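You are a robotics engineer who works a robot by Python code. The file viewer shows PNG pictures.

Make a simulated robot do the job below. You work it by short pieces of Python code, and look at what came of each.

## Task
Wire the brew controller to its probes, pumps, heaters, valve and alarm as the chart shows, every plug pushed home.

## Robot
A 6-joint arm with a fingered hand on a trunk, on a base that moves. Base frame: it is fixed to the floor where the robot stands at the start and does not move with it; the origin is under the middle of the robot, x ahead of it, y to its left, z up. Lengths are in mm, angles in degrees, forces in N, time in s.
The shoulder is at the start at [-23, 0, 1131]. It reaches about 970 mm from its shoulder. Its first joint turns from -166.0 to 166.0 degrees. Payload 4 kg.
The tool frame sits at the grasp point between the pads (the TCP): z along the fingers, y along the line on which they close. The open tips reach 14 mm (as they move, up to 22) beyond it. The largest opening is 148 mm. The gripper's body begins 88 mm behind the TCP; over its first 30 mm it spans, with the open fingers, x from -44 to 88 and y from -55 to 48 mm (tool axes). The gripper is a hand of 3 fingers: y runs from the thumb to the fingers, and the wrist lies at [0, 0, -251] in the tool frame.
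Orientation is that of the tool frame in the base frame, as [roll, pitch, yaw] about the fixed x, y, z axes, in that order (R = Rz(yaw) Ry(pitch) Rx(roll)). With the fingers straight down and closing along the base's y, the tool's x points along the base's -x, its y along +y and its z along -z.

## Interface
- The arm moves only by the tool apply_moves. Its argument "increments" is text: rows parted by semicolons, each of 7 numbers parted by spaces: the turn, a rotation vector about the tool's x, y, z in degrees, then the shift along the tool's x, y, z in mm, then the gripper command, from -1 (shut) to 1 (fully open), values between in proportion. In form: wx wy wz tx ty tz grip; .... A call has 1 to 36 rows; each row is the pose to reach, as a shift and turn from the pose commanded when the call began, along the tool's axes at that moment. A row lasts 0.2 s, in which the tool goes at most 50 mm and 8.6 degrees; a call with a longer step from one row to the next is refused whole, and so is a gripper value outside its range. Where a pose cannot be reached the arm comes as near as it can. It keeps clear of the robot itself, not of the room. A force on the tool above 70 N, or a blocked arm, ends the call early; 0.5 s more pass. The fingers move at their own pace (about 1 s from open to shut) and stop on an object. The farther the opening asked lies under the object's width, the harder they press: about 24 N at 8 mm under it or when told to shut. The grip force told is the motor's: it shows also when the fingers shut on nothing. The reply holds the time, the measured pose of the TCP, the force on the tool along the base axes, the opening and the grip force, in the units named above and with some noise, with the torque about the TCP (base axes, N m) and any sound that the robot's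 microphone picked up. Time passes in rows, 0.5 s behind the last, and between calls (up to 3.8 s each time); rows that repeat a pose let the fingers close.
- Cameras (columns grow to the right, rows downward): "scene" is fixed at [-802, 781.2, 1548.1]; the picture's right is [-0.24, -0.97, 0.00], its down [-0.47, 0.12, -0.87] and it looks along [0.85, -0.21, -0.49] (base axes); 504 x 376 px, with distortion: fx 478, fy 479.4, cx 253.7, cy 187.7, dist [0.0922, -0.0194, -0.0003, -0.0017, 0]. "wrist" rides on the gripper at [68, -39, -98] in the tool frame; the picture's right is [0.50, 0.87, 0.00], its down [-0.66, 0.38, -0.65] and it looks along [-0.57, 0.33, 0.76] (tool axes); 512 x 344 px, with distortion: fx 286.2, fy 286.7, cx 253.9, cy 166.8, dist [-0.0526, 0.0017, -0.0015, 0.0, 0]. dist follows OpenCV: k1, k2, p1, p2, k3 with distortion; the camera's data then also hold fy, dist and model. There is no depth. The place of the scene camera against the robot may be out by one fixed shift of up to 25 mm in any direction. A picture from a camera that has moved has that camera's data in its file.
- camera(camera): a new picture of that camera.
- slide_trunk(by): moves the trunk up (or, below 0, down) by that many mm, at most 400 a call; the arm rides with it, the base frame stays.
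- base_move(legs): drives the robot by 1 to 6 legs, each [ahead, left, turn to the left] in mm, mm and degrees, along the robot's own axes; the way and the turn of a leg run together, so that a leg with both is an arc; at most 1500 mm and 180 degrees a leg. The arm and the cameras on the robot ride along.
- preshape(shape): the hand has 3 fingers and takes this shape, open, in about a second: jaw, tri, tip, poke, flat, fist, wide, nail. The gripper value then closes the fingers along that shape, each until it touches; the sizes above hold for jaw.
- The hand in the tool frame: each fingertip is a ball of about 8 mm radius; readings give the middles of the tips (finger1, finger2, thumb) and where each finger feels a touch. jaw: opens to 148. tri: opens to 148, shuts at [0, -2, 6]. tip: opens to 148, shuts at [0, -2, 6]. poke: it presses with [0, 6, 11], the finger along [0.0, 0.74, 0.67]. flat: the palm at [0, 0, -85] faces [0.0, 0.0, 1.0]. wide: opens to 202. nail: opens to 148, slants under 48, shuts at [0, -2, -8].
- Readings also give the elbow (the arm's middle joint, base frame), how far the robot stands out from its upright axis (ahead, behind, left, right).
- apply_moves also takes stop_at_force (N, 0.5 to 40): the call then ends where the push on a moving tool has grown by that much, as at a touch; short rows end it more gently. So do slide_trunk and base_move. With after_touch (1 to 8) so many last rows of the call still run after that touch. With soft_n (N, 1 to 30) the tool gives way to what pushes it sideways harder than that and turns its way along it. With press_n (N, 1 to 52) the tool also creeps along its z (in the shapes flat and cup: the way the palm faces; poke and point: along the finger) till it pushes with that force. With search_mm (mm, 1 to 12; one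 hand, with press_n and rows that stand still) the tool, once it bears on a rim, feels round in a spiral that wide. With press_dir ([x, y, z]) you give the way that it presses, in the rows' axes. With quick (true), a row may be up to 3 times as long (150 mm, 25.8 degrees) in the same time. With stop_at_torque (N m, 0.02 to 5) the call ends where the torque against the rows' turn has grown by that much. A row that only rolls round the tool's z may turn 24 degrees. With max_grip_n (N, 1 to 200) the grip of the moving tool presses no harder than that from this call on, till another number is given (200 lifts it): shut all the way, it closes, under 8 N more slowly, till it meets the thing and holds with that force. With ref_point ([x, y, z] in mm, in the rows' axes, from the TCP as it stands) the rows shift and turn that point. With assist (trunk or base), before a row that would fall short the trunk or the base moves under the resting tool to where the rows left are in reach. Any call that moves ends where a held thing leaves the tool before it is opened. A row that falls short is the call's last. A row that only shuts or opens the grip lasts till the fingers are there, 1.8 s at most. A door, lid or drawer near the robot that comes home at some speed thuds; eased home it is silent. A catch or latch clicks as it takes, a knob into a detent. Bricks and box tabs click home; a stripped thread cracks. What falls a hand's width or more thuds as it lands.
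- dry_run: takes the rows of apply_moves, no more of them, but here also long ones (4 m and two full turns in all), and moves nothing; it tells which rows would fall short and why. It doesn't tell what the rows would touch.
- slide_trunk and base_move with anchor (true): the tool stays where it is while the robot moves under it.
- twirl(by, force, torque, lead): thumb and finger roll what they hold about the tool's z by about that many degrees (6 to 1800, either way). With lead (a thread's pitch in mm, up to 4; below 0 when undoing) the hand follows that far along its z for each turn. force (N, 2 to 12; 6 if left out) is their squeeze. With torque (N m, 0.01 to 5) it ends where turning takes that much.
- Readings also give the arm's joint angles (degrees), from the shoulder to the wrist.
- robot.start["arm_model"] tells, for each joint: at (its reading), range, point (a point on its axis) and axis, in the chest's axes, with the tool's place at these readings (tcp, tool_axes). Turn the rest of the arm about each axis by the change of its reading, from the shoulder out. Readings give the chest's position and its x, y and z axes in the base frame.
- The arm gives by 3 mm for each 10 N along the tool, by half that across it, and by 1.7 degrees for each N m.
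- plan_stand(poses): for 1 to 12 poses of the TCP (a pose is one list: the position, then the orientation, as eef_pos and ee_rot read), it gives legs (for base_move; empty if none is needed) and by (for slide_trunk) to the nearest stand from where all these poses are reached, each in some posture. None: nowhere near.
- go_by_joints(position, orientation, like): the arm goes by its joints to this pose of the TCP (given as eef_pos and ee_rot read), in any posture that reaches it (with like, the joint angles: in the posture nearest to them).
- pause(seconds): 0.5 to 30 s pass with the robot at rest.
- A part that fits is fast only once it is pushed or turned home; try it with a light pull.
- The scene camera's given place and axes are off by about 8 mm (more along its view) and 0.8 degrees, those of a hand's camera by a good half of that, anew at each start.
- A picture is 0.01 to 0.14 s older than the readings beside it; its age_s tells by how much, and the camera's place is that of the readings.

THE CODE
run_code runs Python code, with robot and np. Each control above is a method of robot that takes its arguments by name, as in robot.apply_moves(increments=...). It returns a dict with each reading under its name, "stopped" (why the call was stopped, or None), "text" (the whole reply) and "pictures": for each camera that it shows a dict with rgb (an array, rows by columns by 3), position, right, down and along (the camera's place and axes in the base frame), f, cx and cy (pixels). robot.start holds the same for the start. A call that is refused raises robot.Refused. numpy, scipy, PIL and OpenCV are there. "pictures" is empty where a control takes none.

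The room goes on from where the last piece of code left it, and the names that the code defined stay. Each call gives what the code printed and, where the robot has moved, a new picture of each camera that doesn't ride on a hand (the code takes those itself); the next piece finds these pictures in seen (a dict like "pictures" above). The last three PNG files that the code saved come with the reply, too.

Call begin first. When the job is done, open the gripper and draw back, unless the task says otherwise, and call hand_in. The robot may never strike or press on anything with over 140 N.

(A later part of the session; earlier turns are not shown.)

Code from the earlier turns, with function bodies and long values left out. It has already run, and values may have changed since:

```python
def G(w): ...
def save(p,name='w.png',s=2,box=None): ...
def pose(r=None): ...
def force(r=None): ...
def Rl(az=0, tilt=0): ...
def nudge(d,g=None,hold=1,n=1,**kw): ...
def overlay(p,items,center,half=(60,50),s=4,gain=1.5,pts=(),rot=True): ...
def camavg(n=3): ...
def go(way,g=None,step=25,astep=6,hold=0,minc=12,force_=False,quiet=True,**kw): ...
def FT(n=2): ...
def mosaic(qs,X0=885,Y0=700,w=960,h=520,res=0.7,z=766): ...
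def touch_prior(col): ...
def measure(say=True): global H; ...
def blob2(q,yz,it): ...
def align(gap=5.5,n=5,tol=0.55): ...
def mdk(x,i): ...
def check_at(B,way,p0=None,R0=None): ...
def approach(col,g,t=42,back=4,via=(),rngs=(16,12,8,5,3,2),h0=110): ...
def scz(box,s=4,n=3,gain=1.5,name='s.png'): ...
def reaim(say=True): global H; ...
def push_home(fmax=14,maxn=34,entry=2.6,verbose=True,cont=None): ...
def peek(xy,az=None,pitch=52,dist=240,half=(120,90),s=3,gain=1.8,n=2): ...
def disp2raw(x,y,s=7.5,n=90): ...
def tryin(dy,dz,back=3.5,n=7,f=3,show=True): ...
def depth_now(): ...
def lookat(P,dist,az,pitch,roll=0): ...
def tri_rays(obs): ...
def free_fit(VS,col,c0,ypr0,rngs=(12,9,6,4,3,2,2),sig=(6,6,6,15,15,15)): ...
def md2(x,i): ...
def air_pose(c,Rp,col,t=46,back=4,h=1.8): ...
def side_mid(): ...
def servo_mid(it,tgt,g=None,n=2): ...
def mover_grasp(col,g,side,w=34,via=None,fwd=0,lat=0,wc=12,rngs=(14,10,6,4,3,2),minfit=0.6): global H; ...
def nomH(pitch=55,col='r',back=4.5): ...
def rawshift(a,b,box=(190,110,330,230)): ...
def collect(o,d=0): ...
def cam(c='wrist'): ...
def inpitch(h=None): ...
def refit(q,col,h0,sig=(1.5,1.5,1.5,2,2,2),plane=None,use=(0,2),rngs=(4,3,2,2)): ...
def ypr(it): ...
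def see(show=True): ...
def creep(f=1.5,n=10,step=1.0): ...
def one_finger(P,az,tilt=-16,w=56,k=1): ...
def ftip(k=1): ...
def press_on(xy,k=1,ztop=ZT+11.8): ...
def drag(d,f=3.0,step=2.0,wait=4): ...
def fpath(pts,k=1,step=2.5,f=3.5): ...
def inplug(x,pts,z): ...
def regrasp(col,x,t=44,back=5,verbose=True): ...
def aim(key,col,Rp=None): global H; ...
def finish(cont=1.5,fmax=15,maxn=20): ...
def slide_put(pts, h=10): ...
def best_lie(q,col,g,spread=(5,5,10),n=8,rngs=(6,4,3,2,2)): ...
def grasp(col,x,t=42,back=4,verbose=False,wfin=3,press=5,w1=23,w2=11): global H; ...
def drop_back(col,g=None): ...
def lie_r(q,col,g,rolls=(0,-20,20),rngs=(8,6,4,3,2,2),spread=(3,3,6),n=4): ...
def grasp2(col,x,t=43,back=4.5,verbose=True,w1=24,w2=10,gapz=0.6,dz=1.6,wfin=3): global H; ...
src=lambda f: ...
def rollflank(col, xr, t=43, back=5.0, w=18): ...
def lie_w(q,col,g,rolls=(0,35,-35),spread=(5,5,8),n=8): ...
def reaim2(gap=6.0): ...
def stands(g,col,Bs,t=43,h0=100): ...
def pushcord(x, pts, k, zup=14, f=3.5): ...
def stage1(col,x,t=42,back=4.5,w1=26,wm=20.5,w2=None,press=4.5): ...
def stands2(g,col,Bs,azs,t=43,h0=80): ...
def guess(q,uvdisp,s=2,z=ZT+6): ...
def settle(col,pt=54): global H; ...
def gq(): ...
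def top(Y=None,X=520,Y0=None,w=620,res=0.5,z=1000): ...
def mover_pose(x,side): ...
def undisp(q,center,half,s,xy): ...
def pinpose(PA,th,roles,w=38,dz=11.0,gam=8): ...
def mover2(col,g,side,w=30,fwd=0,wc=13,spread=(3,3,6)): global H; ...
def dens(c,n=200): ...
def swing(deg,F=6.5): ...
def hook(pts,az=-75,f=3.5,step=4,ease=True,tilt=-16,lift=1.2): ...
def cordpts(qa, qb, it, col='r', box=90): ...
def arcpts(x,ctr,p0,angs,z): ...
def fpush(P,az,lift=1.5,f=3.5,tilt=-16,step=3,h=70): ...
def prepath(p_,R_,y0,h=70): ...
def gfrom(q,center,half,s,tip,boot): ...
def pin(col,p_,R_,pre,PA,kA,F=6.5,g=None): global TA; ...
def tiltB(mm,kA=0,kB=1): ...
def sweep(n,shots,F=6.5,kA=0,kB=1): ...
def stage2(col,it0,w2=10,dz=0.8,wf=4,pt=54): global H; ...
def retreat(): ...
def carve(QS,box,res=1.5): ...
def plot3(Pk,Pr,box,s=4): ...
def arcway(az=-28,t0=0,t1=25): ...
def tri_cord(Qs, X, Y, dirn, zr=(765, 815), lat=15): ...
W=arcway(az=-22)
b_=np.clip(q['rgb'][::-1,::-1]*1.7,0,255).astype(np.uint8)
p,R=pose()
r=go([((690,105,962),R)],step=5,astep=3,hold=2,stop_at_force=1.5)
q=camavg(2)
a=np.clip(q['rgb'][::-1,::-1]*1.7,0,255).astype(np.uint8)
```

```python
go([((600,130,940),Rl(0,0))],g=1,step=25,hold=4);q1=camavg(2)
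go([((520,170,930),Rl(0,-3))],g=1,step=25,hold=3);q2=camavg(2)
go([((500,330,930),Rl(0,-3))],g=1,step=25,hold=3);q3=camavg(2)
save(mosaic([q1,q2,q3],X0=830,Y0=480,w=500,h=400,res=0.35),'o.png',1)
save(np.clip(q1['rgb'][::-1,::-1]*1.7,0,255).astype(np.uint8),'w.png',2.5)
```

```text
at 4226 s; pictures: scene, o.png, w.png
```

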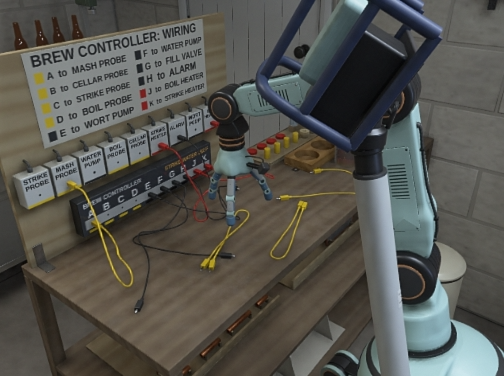

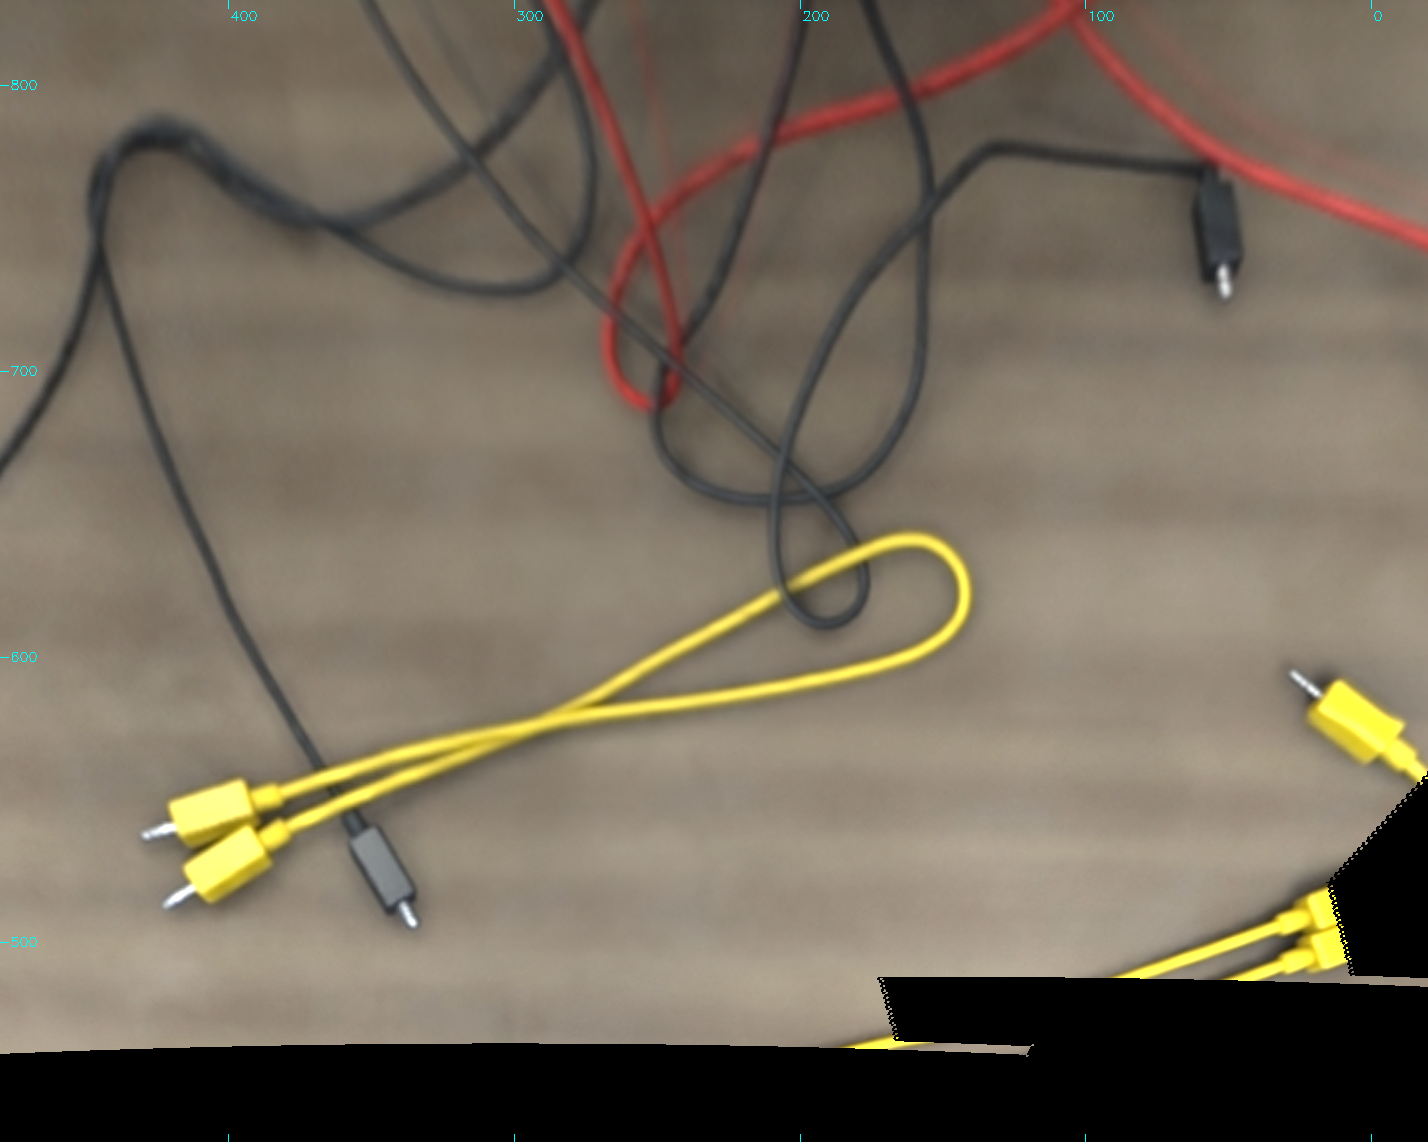

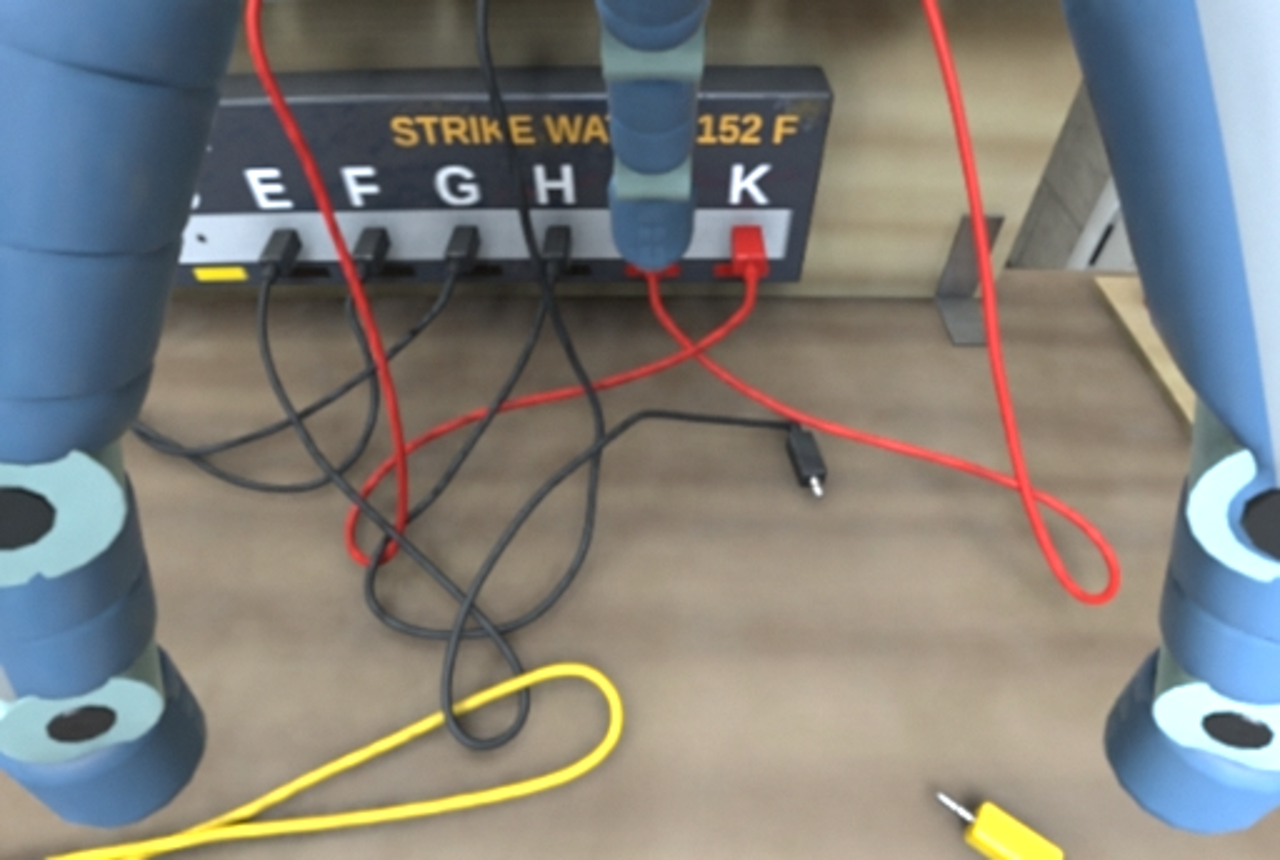

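```python
QS=[]
for P_,az,tl in (((650,190,900),-35,0),((640,130,900),0,-3),((650,80,890),35,8),((600,120,860),20,12),((590,170,850),-25,18)):
    go([(P_,Rl(az,tl))],g=1,step=25,hold=4,stop_at_force=2);QS.append(camavg(2))
Pk,Pr=carve(QS,((600,800),(20,260),(761,850)))
save(plot3(Pk,Pr,((600,800),(20,260),(755,850))),'c.png',1)
save(np.hstack([overlay(q,[],np.r_[740,90,770],(90,70),3,gain=1.8) for q in QS[1:4]]),'w.png',1)
```

```text
at 4249 s; pictures: scene, c.png, w.png
```

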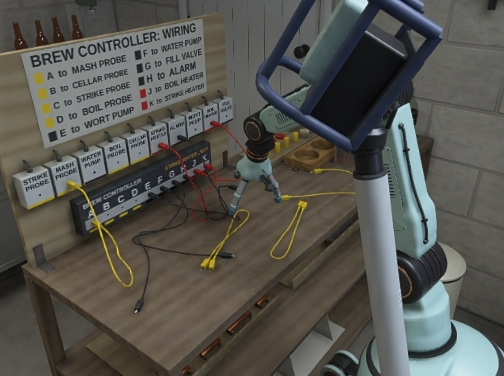

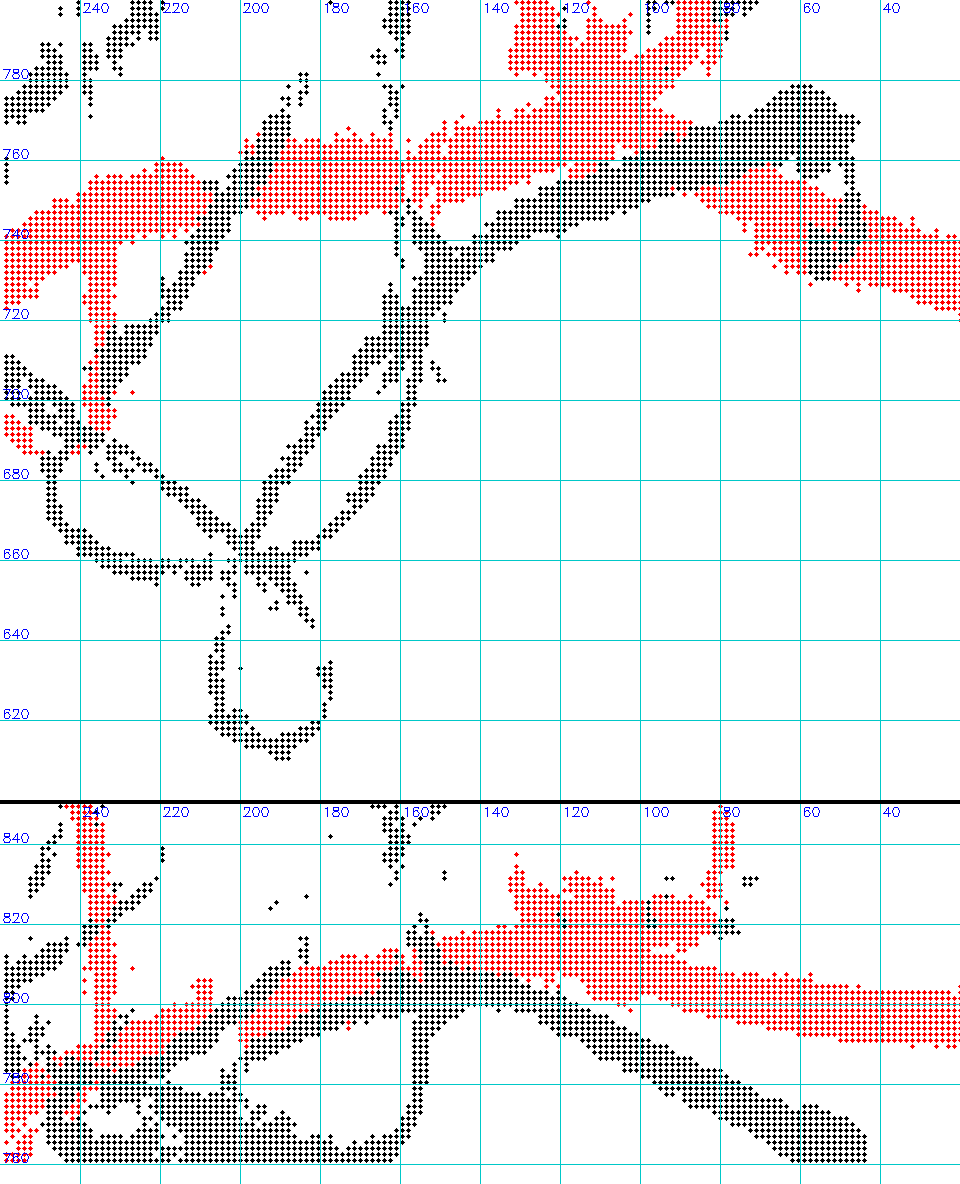

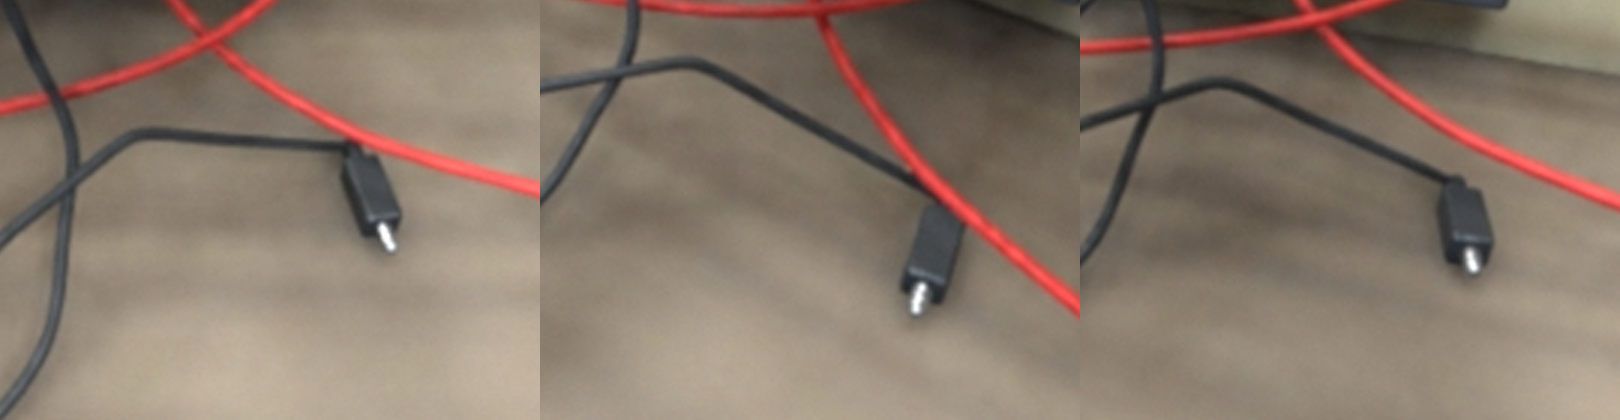

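```python
cc,sc=tri_cord(QS,690,184,-35,zr=(780,820));print(cc,sc)
R0_=Rl(-5,0);n_=np.array([.57,.82,0]);c=cc+4.7*n_
go([(c+[-30,0,70],R0_),(c+[0,0,45],R0_)],g=G(24),step=15,hold=5,stop_at_force=2)
go([(c+[0,0,22],R0_)],step=5,hold=3,stop_at_force=2)
e=c-pose()[0];e[2]=0;print(e);nudge(e,hold=2)
q=camavg(2);a=overlay(q,[],q['tcp'],(100,90),3,gain=1.8,pts=[cc])
nudge([0,0,-10],n=3,hold=2);q=camavg(2);b_=overlay(q,[],q['tcp'],(100,90),3,gain=1.8,pts=[cc])
print([ftip(k).round() for k in range(3)],force())
save(np.hstack([a,b_]),'c.png',1.2)
```

```text
[690.3 184.4 794.5] 0.64
[-0.82  0.62  0.  ]
[array([683., 207., 802.]), array([711., 187., 802.]), array([680., 172., 802.])] [-0.01 -0.29 -0.18]
at 4259 s; pictures: scene, c.png
```

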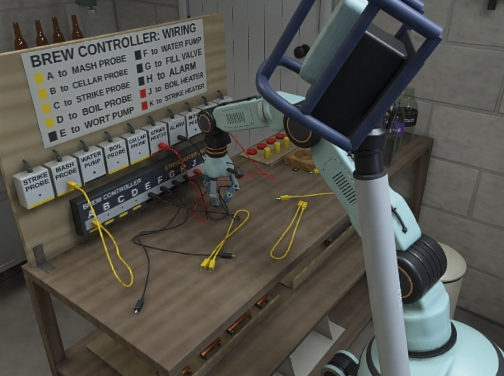

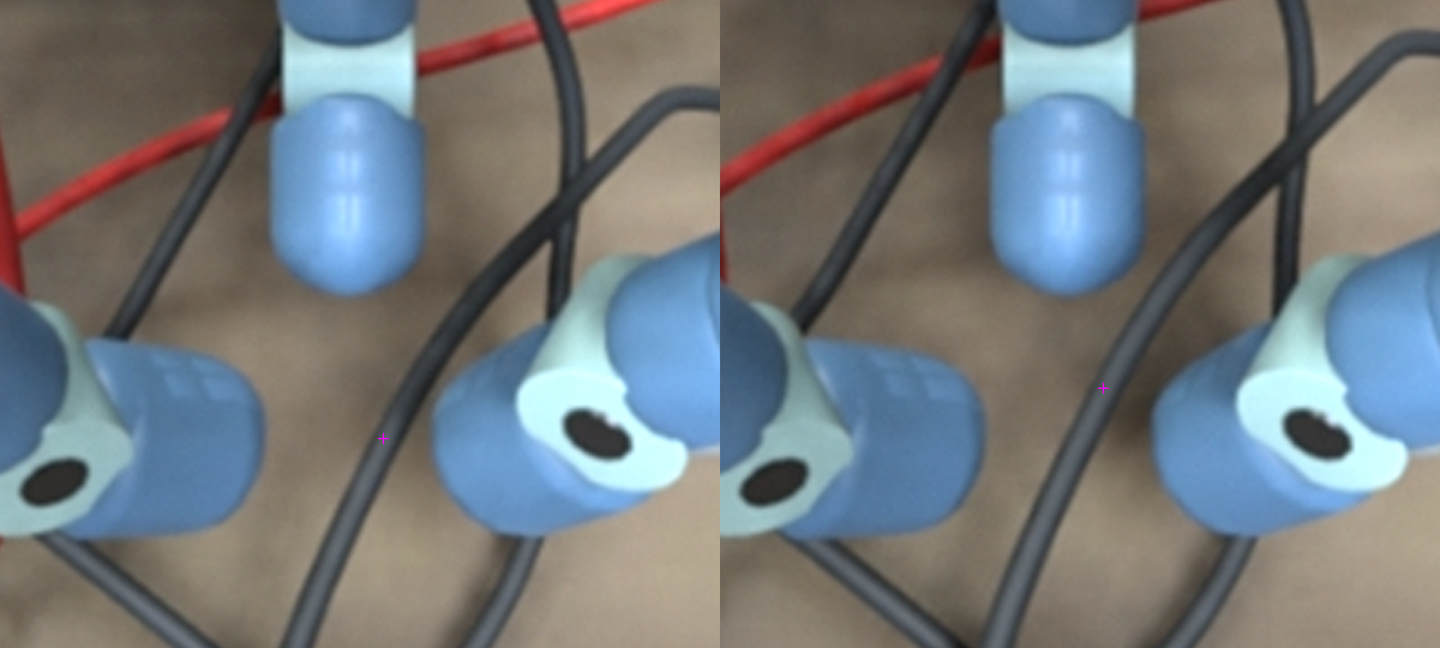

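```python
nudge([0,0,-17],n=5,hold=2);ims=[]
q=camavg(2);ims.append(overlay(q,[],q['tcp'],(100,90),3,gain=1.8,pts=[cc]))
nudge([0,0,0],g=G(12),hold=4);gq()
nudge([0,0,0],g=G(3.5),hold=5);q=camavg(2);ims.append(overlay(q,[],q['tcp'],(100,90),3,gain=1.8));gq()
print([ftip(k).round() for k in range(3)],force())
save(np.hstack(ims),'c.png',1.2)
```

```text
grip: sep 25.0 D 20.2 w 12.0 F 0.0 [False, False, False]
grip: sep 12.4 D 9.2 w 5.9 F 7.5 [False, False, False]
[array([689., 191., 787.]), array([700., 186., 785.]), array([688., 182., 786.])] [0.18 0.02 0.02]
at 4264 s; pictures: scene, c.png
```

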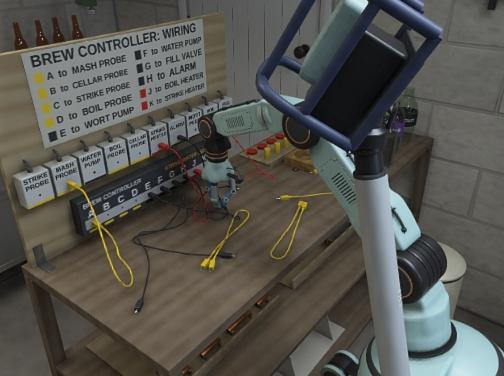

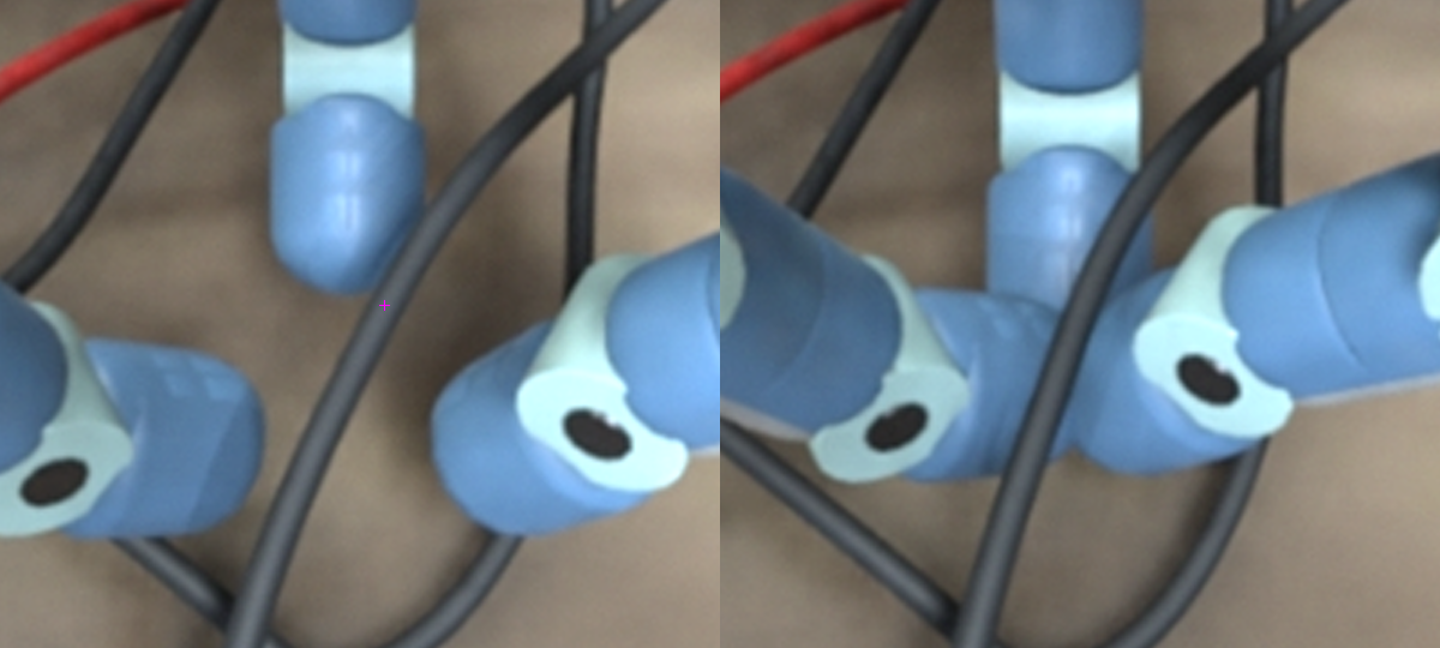

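```python
def gocage(way,f=2.0,step=6):
    # a caged cord can raise a false 'held thing left' stop: go on after those
    for w in way:
        for k in range(4):
            r=go([w],step=step,astep=4,hold=0,stop_at_force=f)
            if not r['stopped']: break
            if 'held thing' not in r['stopped']: print(r['stopped'],force(),pose()[0]);return False
    return True
R0_=Rl(-5,0)
print(gocage([((690,183,822),R0_),((640,115,825),R0_),((590,110,815),R0_)]),force());gq()
q=camavg(2);save(np.clip(q['rgb'][::-1,::-1]*1.7,0,255).astype(np.uint8),'c.png',2.5)
scz((150,110,290,280),s=6,n=4,gain=1.7)
```

```text
STOPPED: stopped in row 6: the held thing left the tool; the commanded pose is now the measured one
True [-0.6   0.21  0.3 ]
grip: sep 16.9 D 15.2 w 3.5 F 0.1 [False, False, False]
at 4273 s; pictures: scene, c.png, s.png
```

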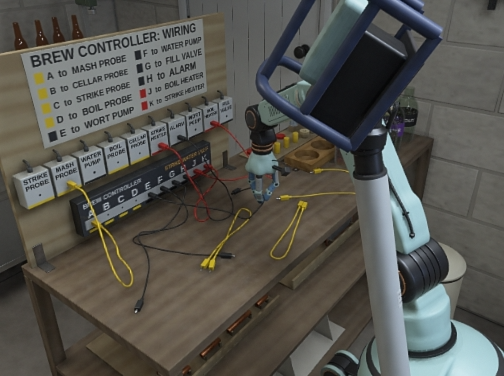

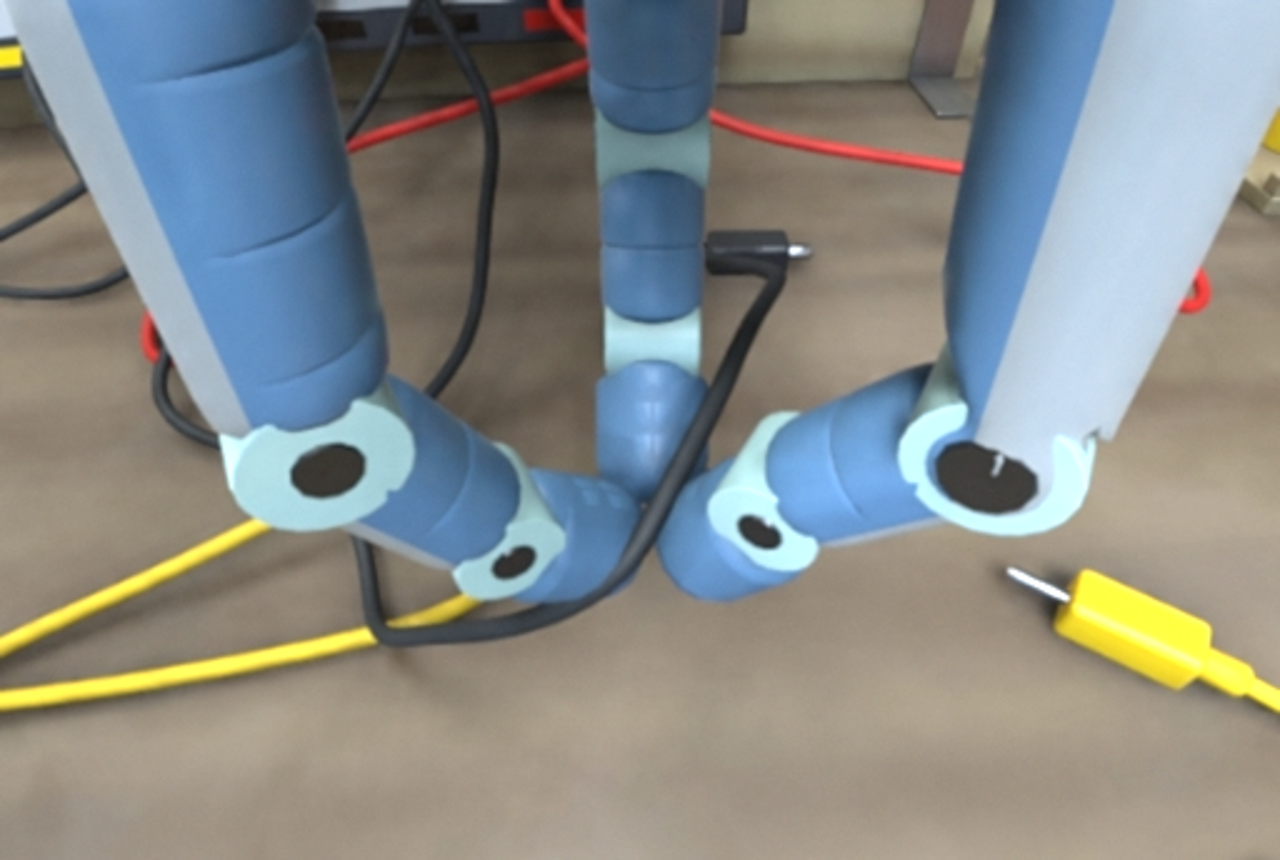

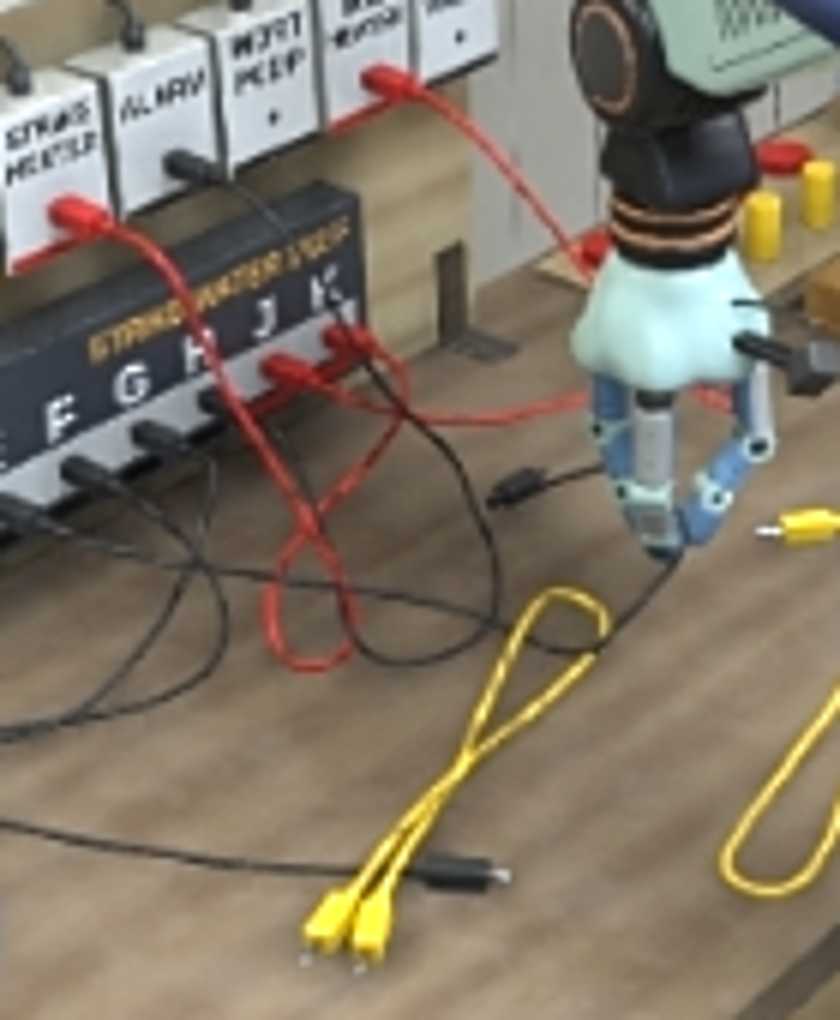

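```python
print(gocage([((540,140,810),R0_),((505,190,805),R0_)]),force());gq()
q=camavg(2);save(np.clip(q['rgb'][::-1,::-1]*1.7,0,255).astype(np.uint8),'c.png',2.5)
scz((170,130,310,300),s=6,n=4,gain=1.7)
```

```text
True [1.88 0.32 1.1 ]
grip: sep 18.7 D 14.8 w 4.3 F 0.1 [False, False, False]
at 4278 s; pictures: scene, c.png, s.png
```

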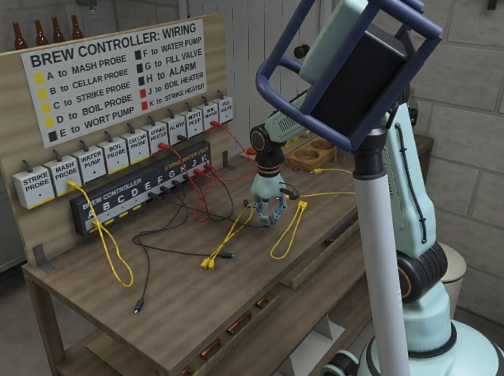

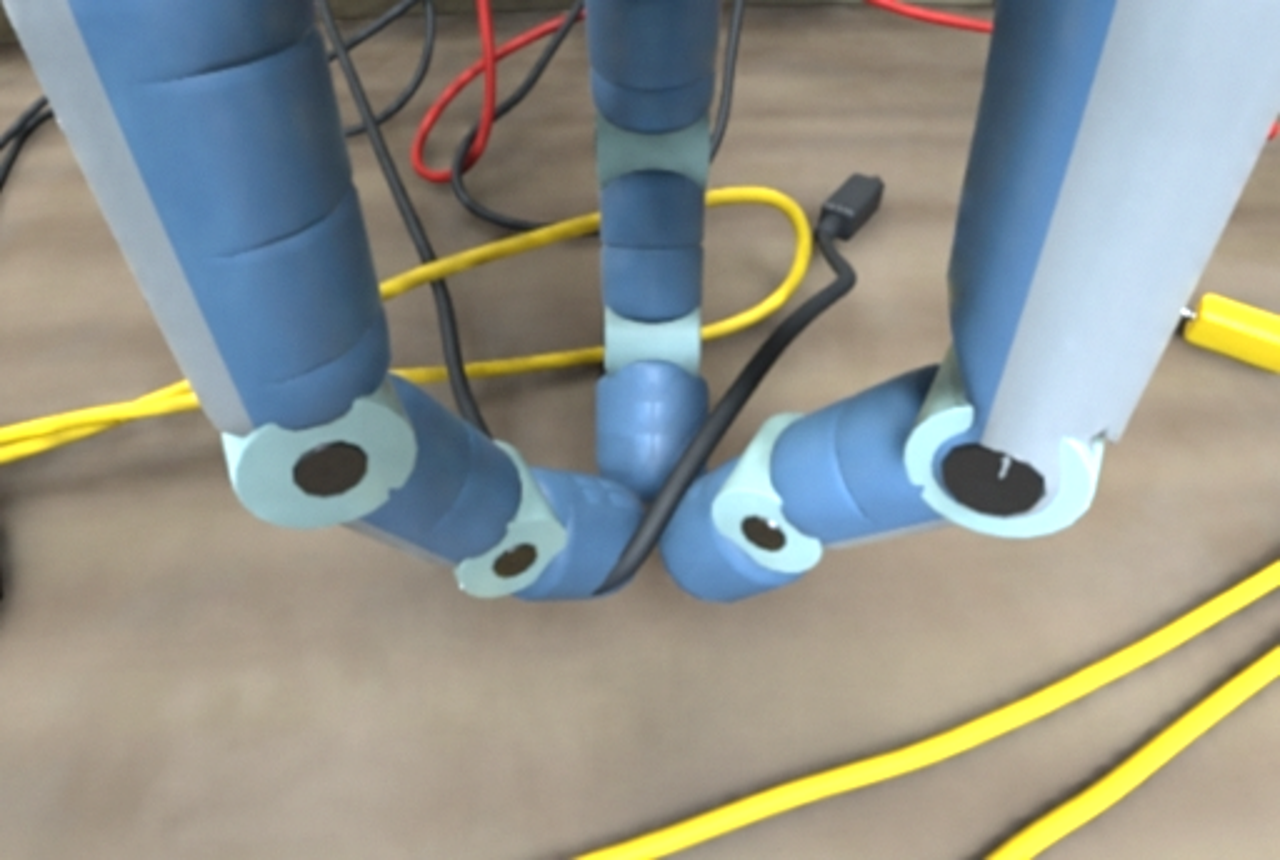

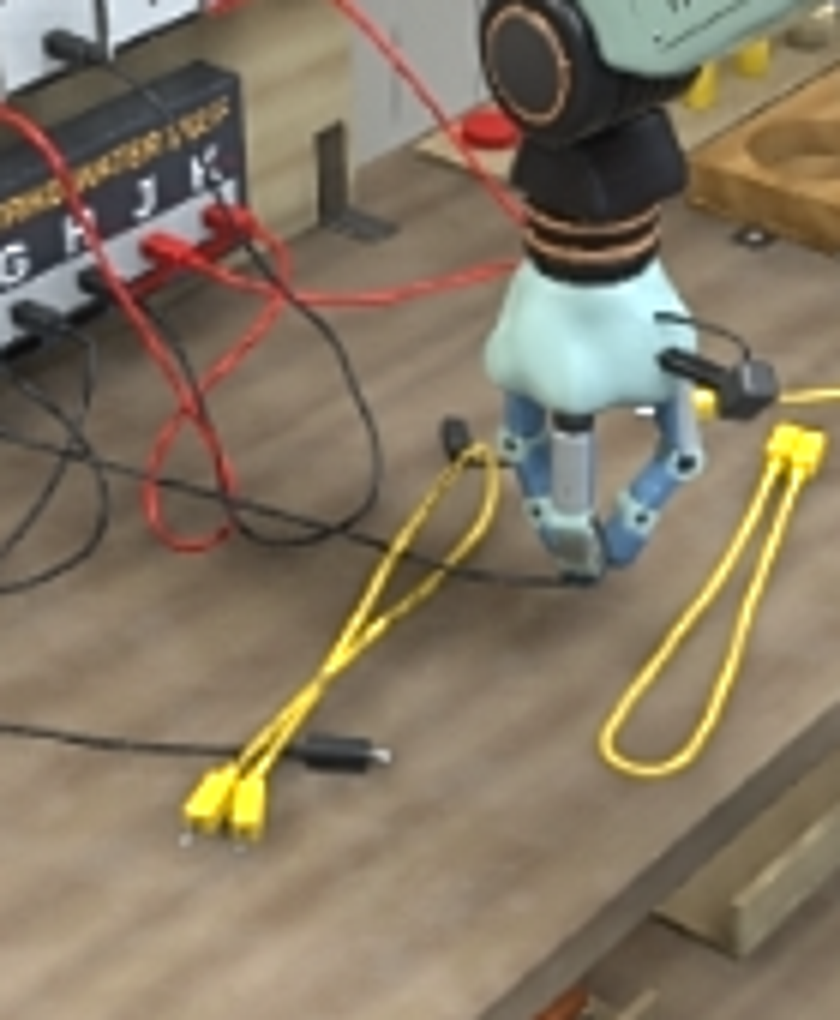

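```python
print(gocage([((517,197,790),R0_),((520,199,779),R0_)]),force())
nudge([3,3,0],g=G(18),hold=4);print(force())
nudge([0,0,30],n=6,hold=0);nudge([0,0,50],n=3,hold=1)
go([((530,150,900),Rl(0,-3))],g=1,step=25,hold=5);q1=camavg(2)
go([((480,170,900),Rl(0,-3))],g=1,step=25,hold=3);q2=camavg(2)
save(mosaic([q1,q2],X0=800,Y0=380,w=400,h=370,res=0.33),'o.png',1)
save(overlay(q1,[],(650,110,765),(90,70),5,gain=1.7),'w.png',1)
```

```text
True [-0.13 -0.66  0.4 ]
[ 0.08 -0.22  0.19]
at 4287 s; pictures: scene, o.png, w.png
```

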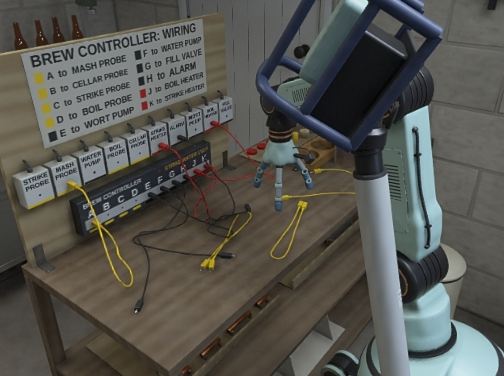

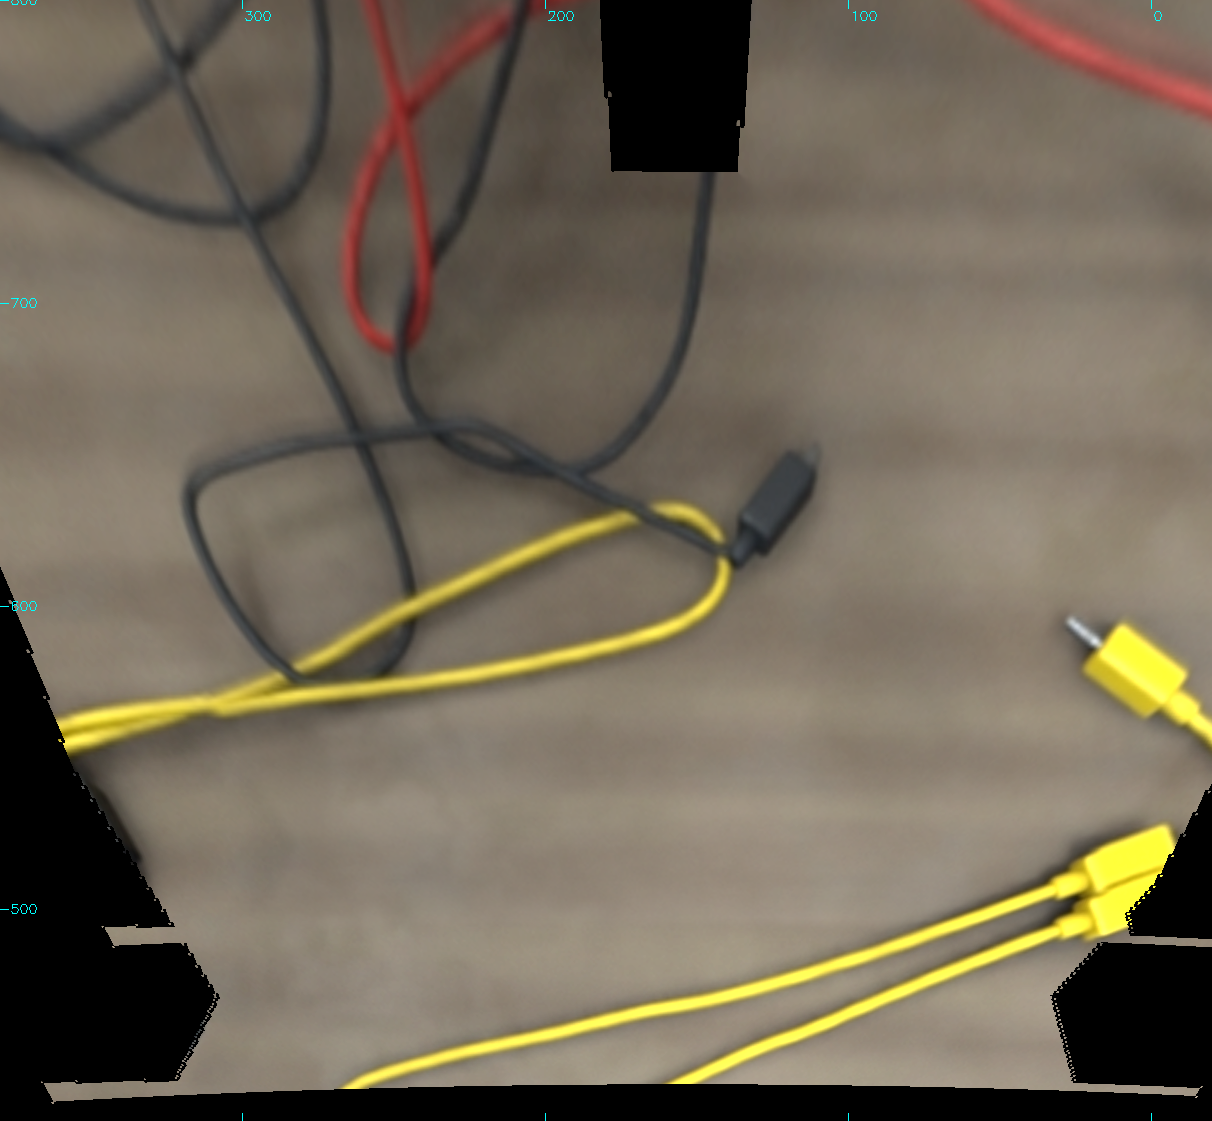

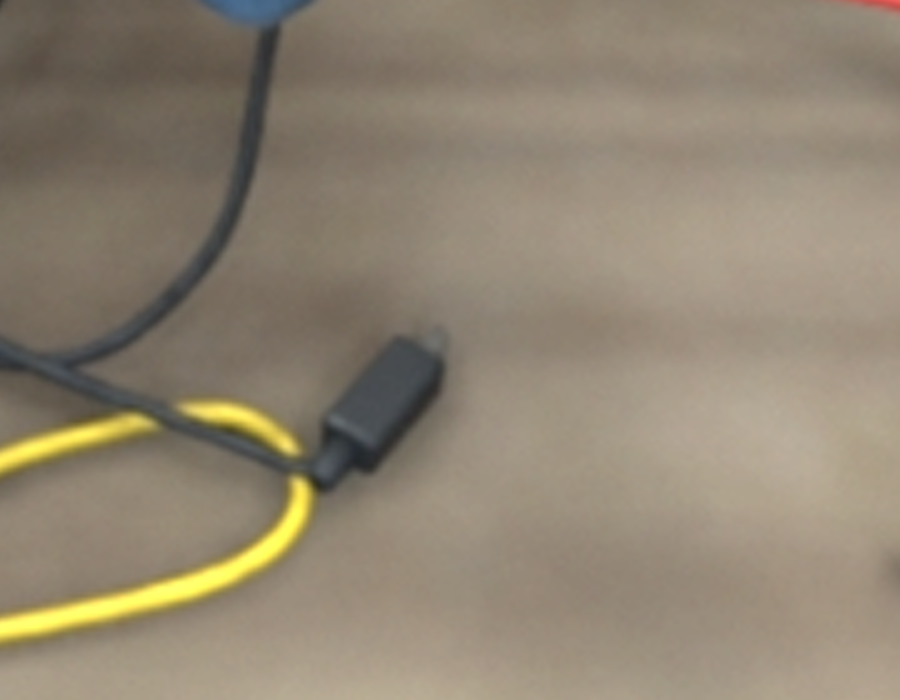

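```python
hook([(602,186),(560,180),(525,190)],az=0,f=2.5,step=4)
go([((530,150,900),Rl(0,-3))],g=1,step=25,hold=5);q1=camavg(2)
go([((460,200,900),Rl(0,-3))],g=1,step=25,hold=3);q2=camavg(2)
go([((470,360,900),Rl(0,-3))],g=1,step=25,hold=3);q3=camavg(2)
save(mosaic([q1,q2,q3],X0=760,Y0=480,w=500,h=340,res=0.35),'o.png',1)
save(overlay(q1,[],(630,130,765),(90,70),5,gain=1.7),'w.png',1)
```

```text
z 6.681904266153765 [0.08 0.13 0.22]
STOPPED: stopped in row 11: the force on the tool changed by as much as was asked; the commanded pose now lies on the row's line, as far along as the tool got
stopped in row 11: the force on the tool changed by as much as was asked; the commanded pose now lies on the row's line, as far along as the tool got [566.95 180.39 769.68] [-0.6  -0.29 -0.8 ]
at 4310 s; pictures: scene, o.png, w.png
```

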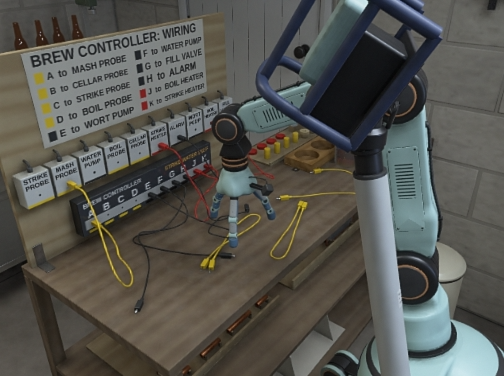

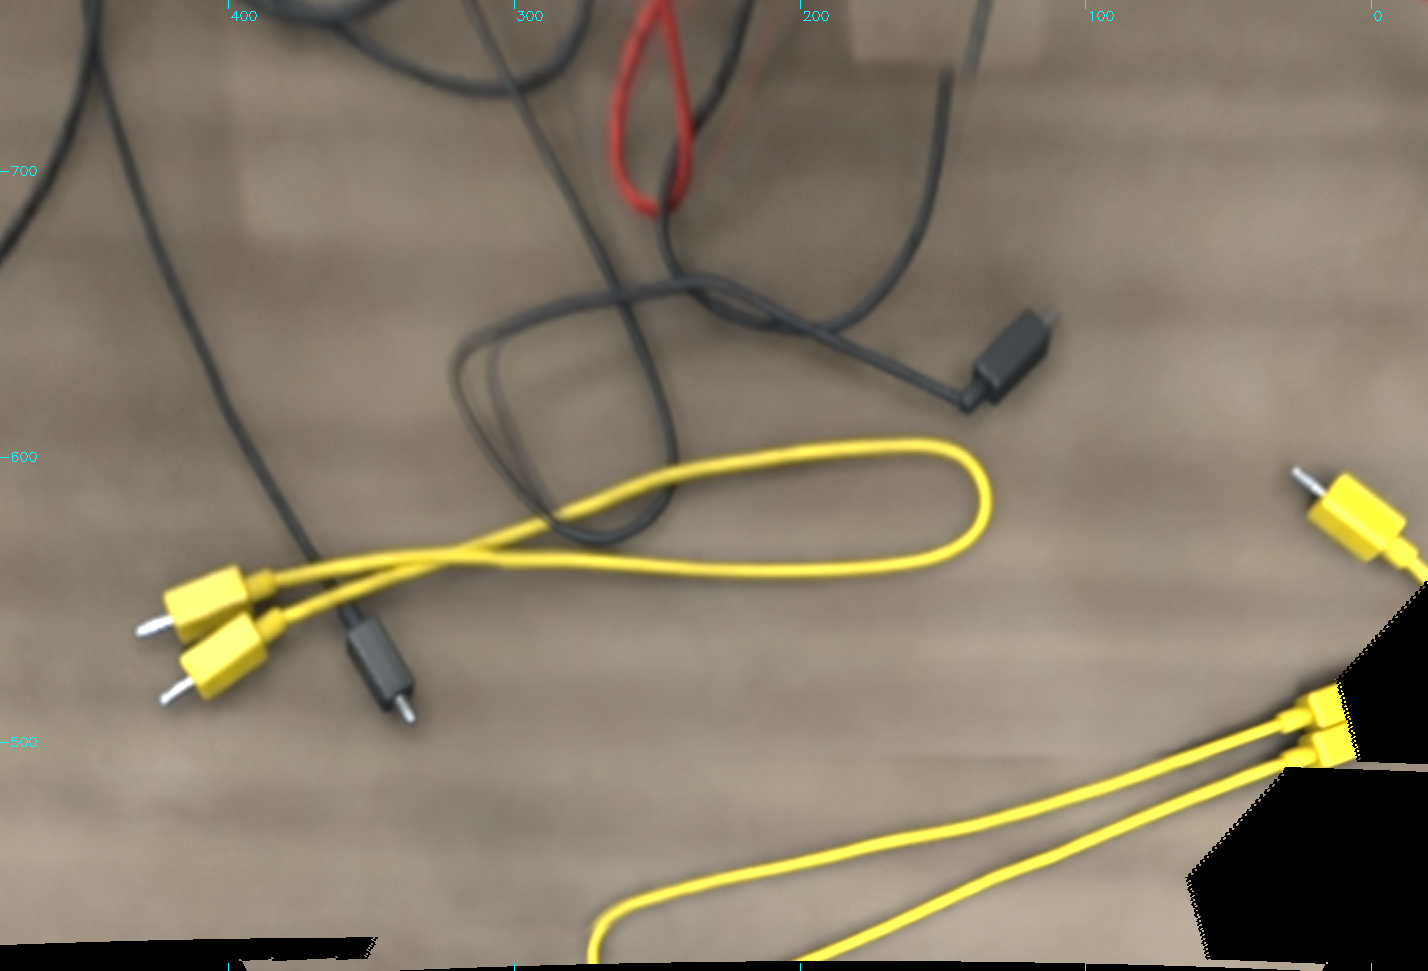

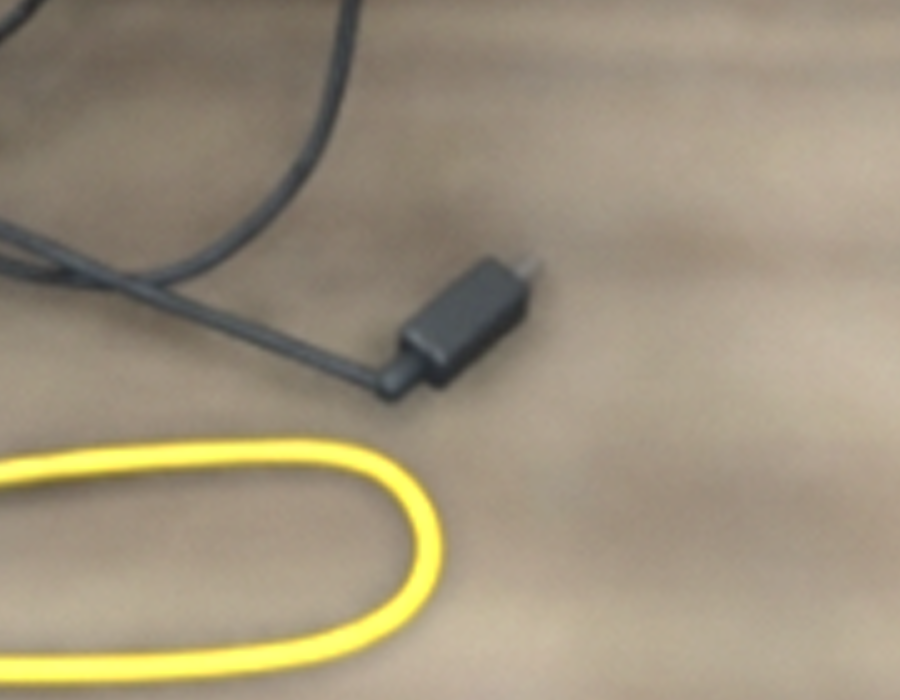

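```python
hook([(581,170),(540,170),(512,178)],az=0,f=3.5,step=4,lift=2.0)
q1,a=peek((625,135),az=0,pitch=55,dist=210,half=(100,80),s=4,n=3)
save(a,'w.png',1.3)
x,info,it=lie_w(q1,'k',(635,127,-42),rolls=(0,30,-30),spread=(2,2,4),n=3);print(x,info['inl'])
save(overlay(q1,[it],it[1],(50,40),8,gain=1.8),'c.png',1)
```

```text
z 9.87150393936031 [-0.1  -0.14 -0.01]
None [512.7  178.45 770.37] [ 0.34 -0.38 -0.3 ]
lie [633.4 129.8 -52.6   6.1] 1.0 0.02 46
[633.38 129.77 -52.63   6.14] 1.0
at 4338 s; pictures: scene, w.png, c.png
```

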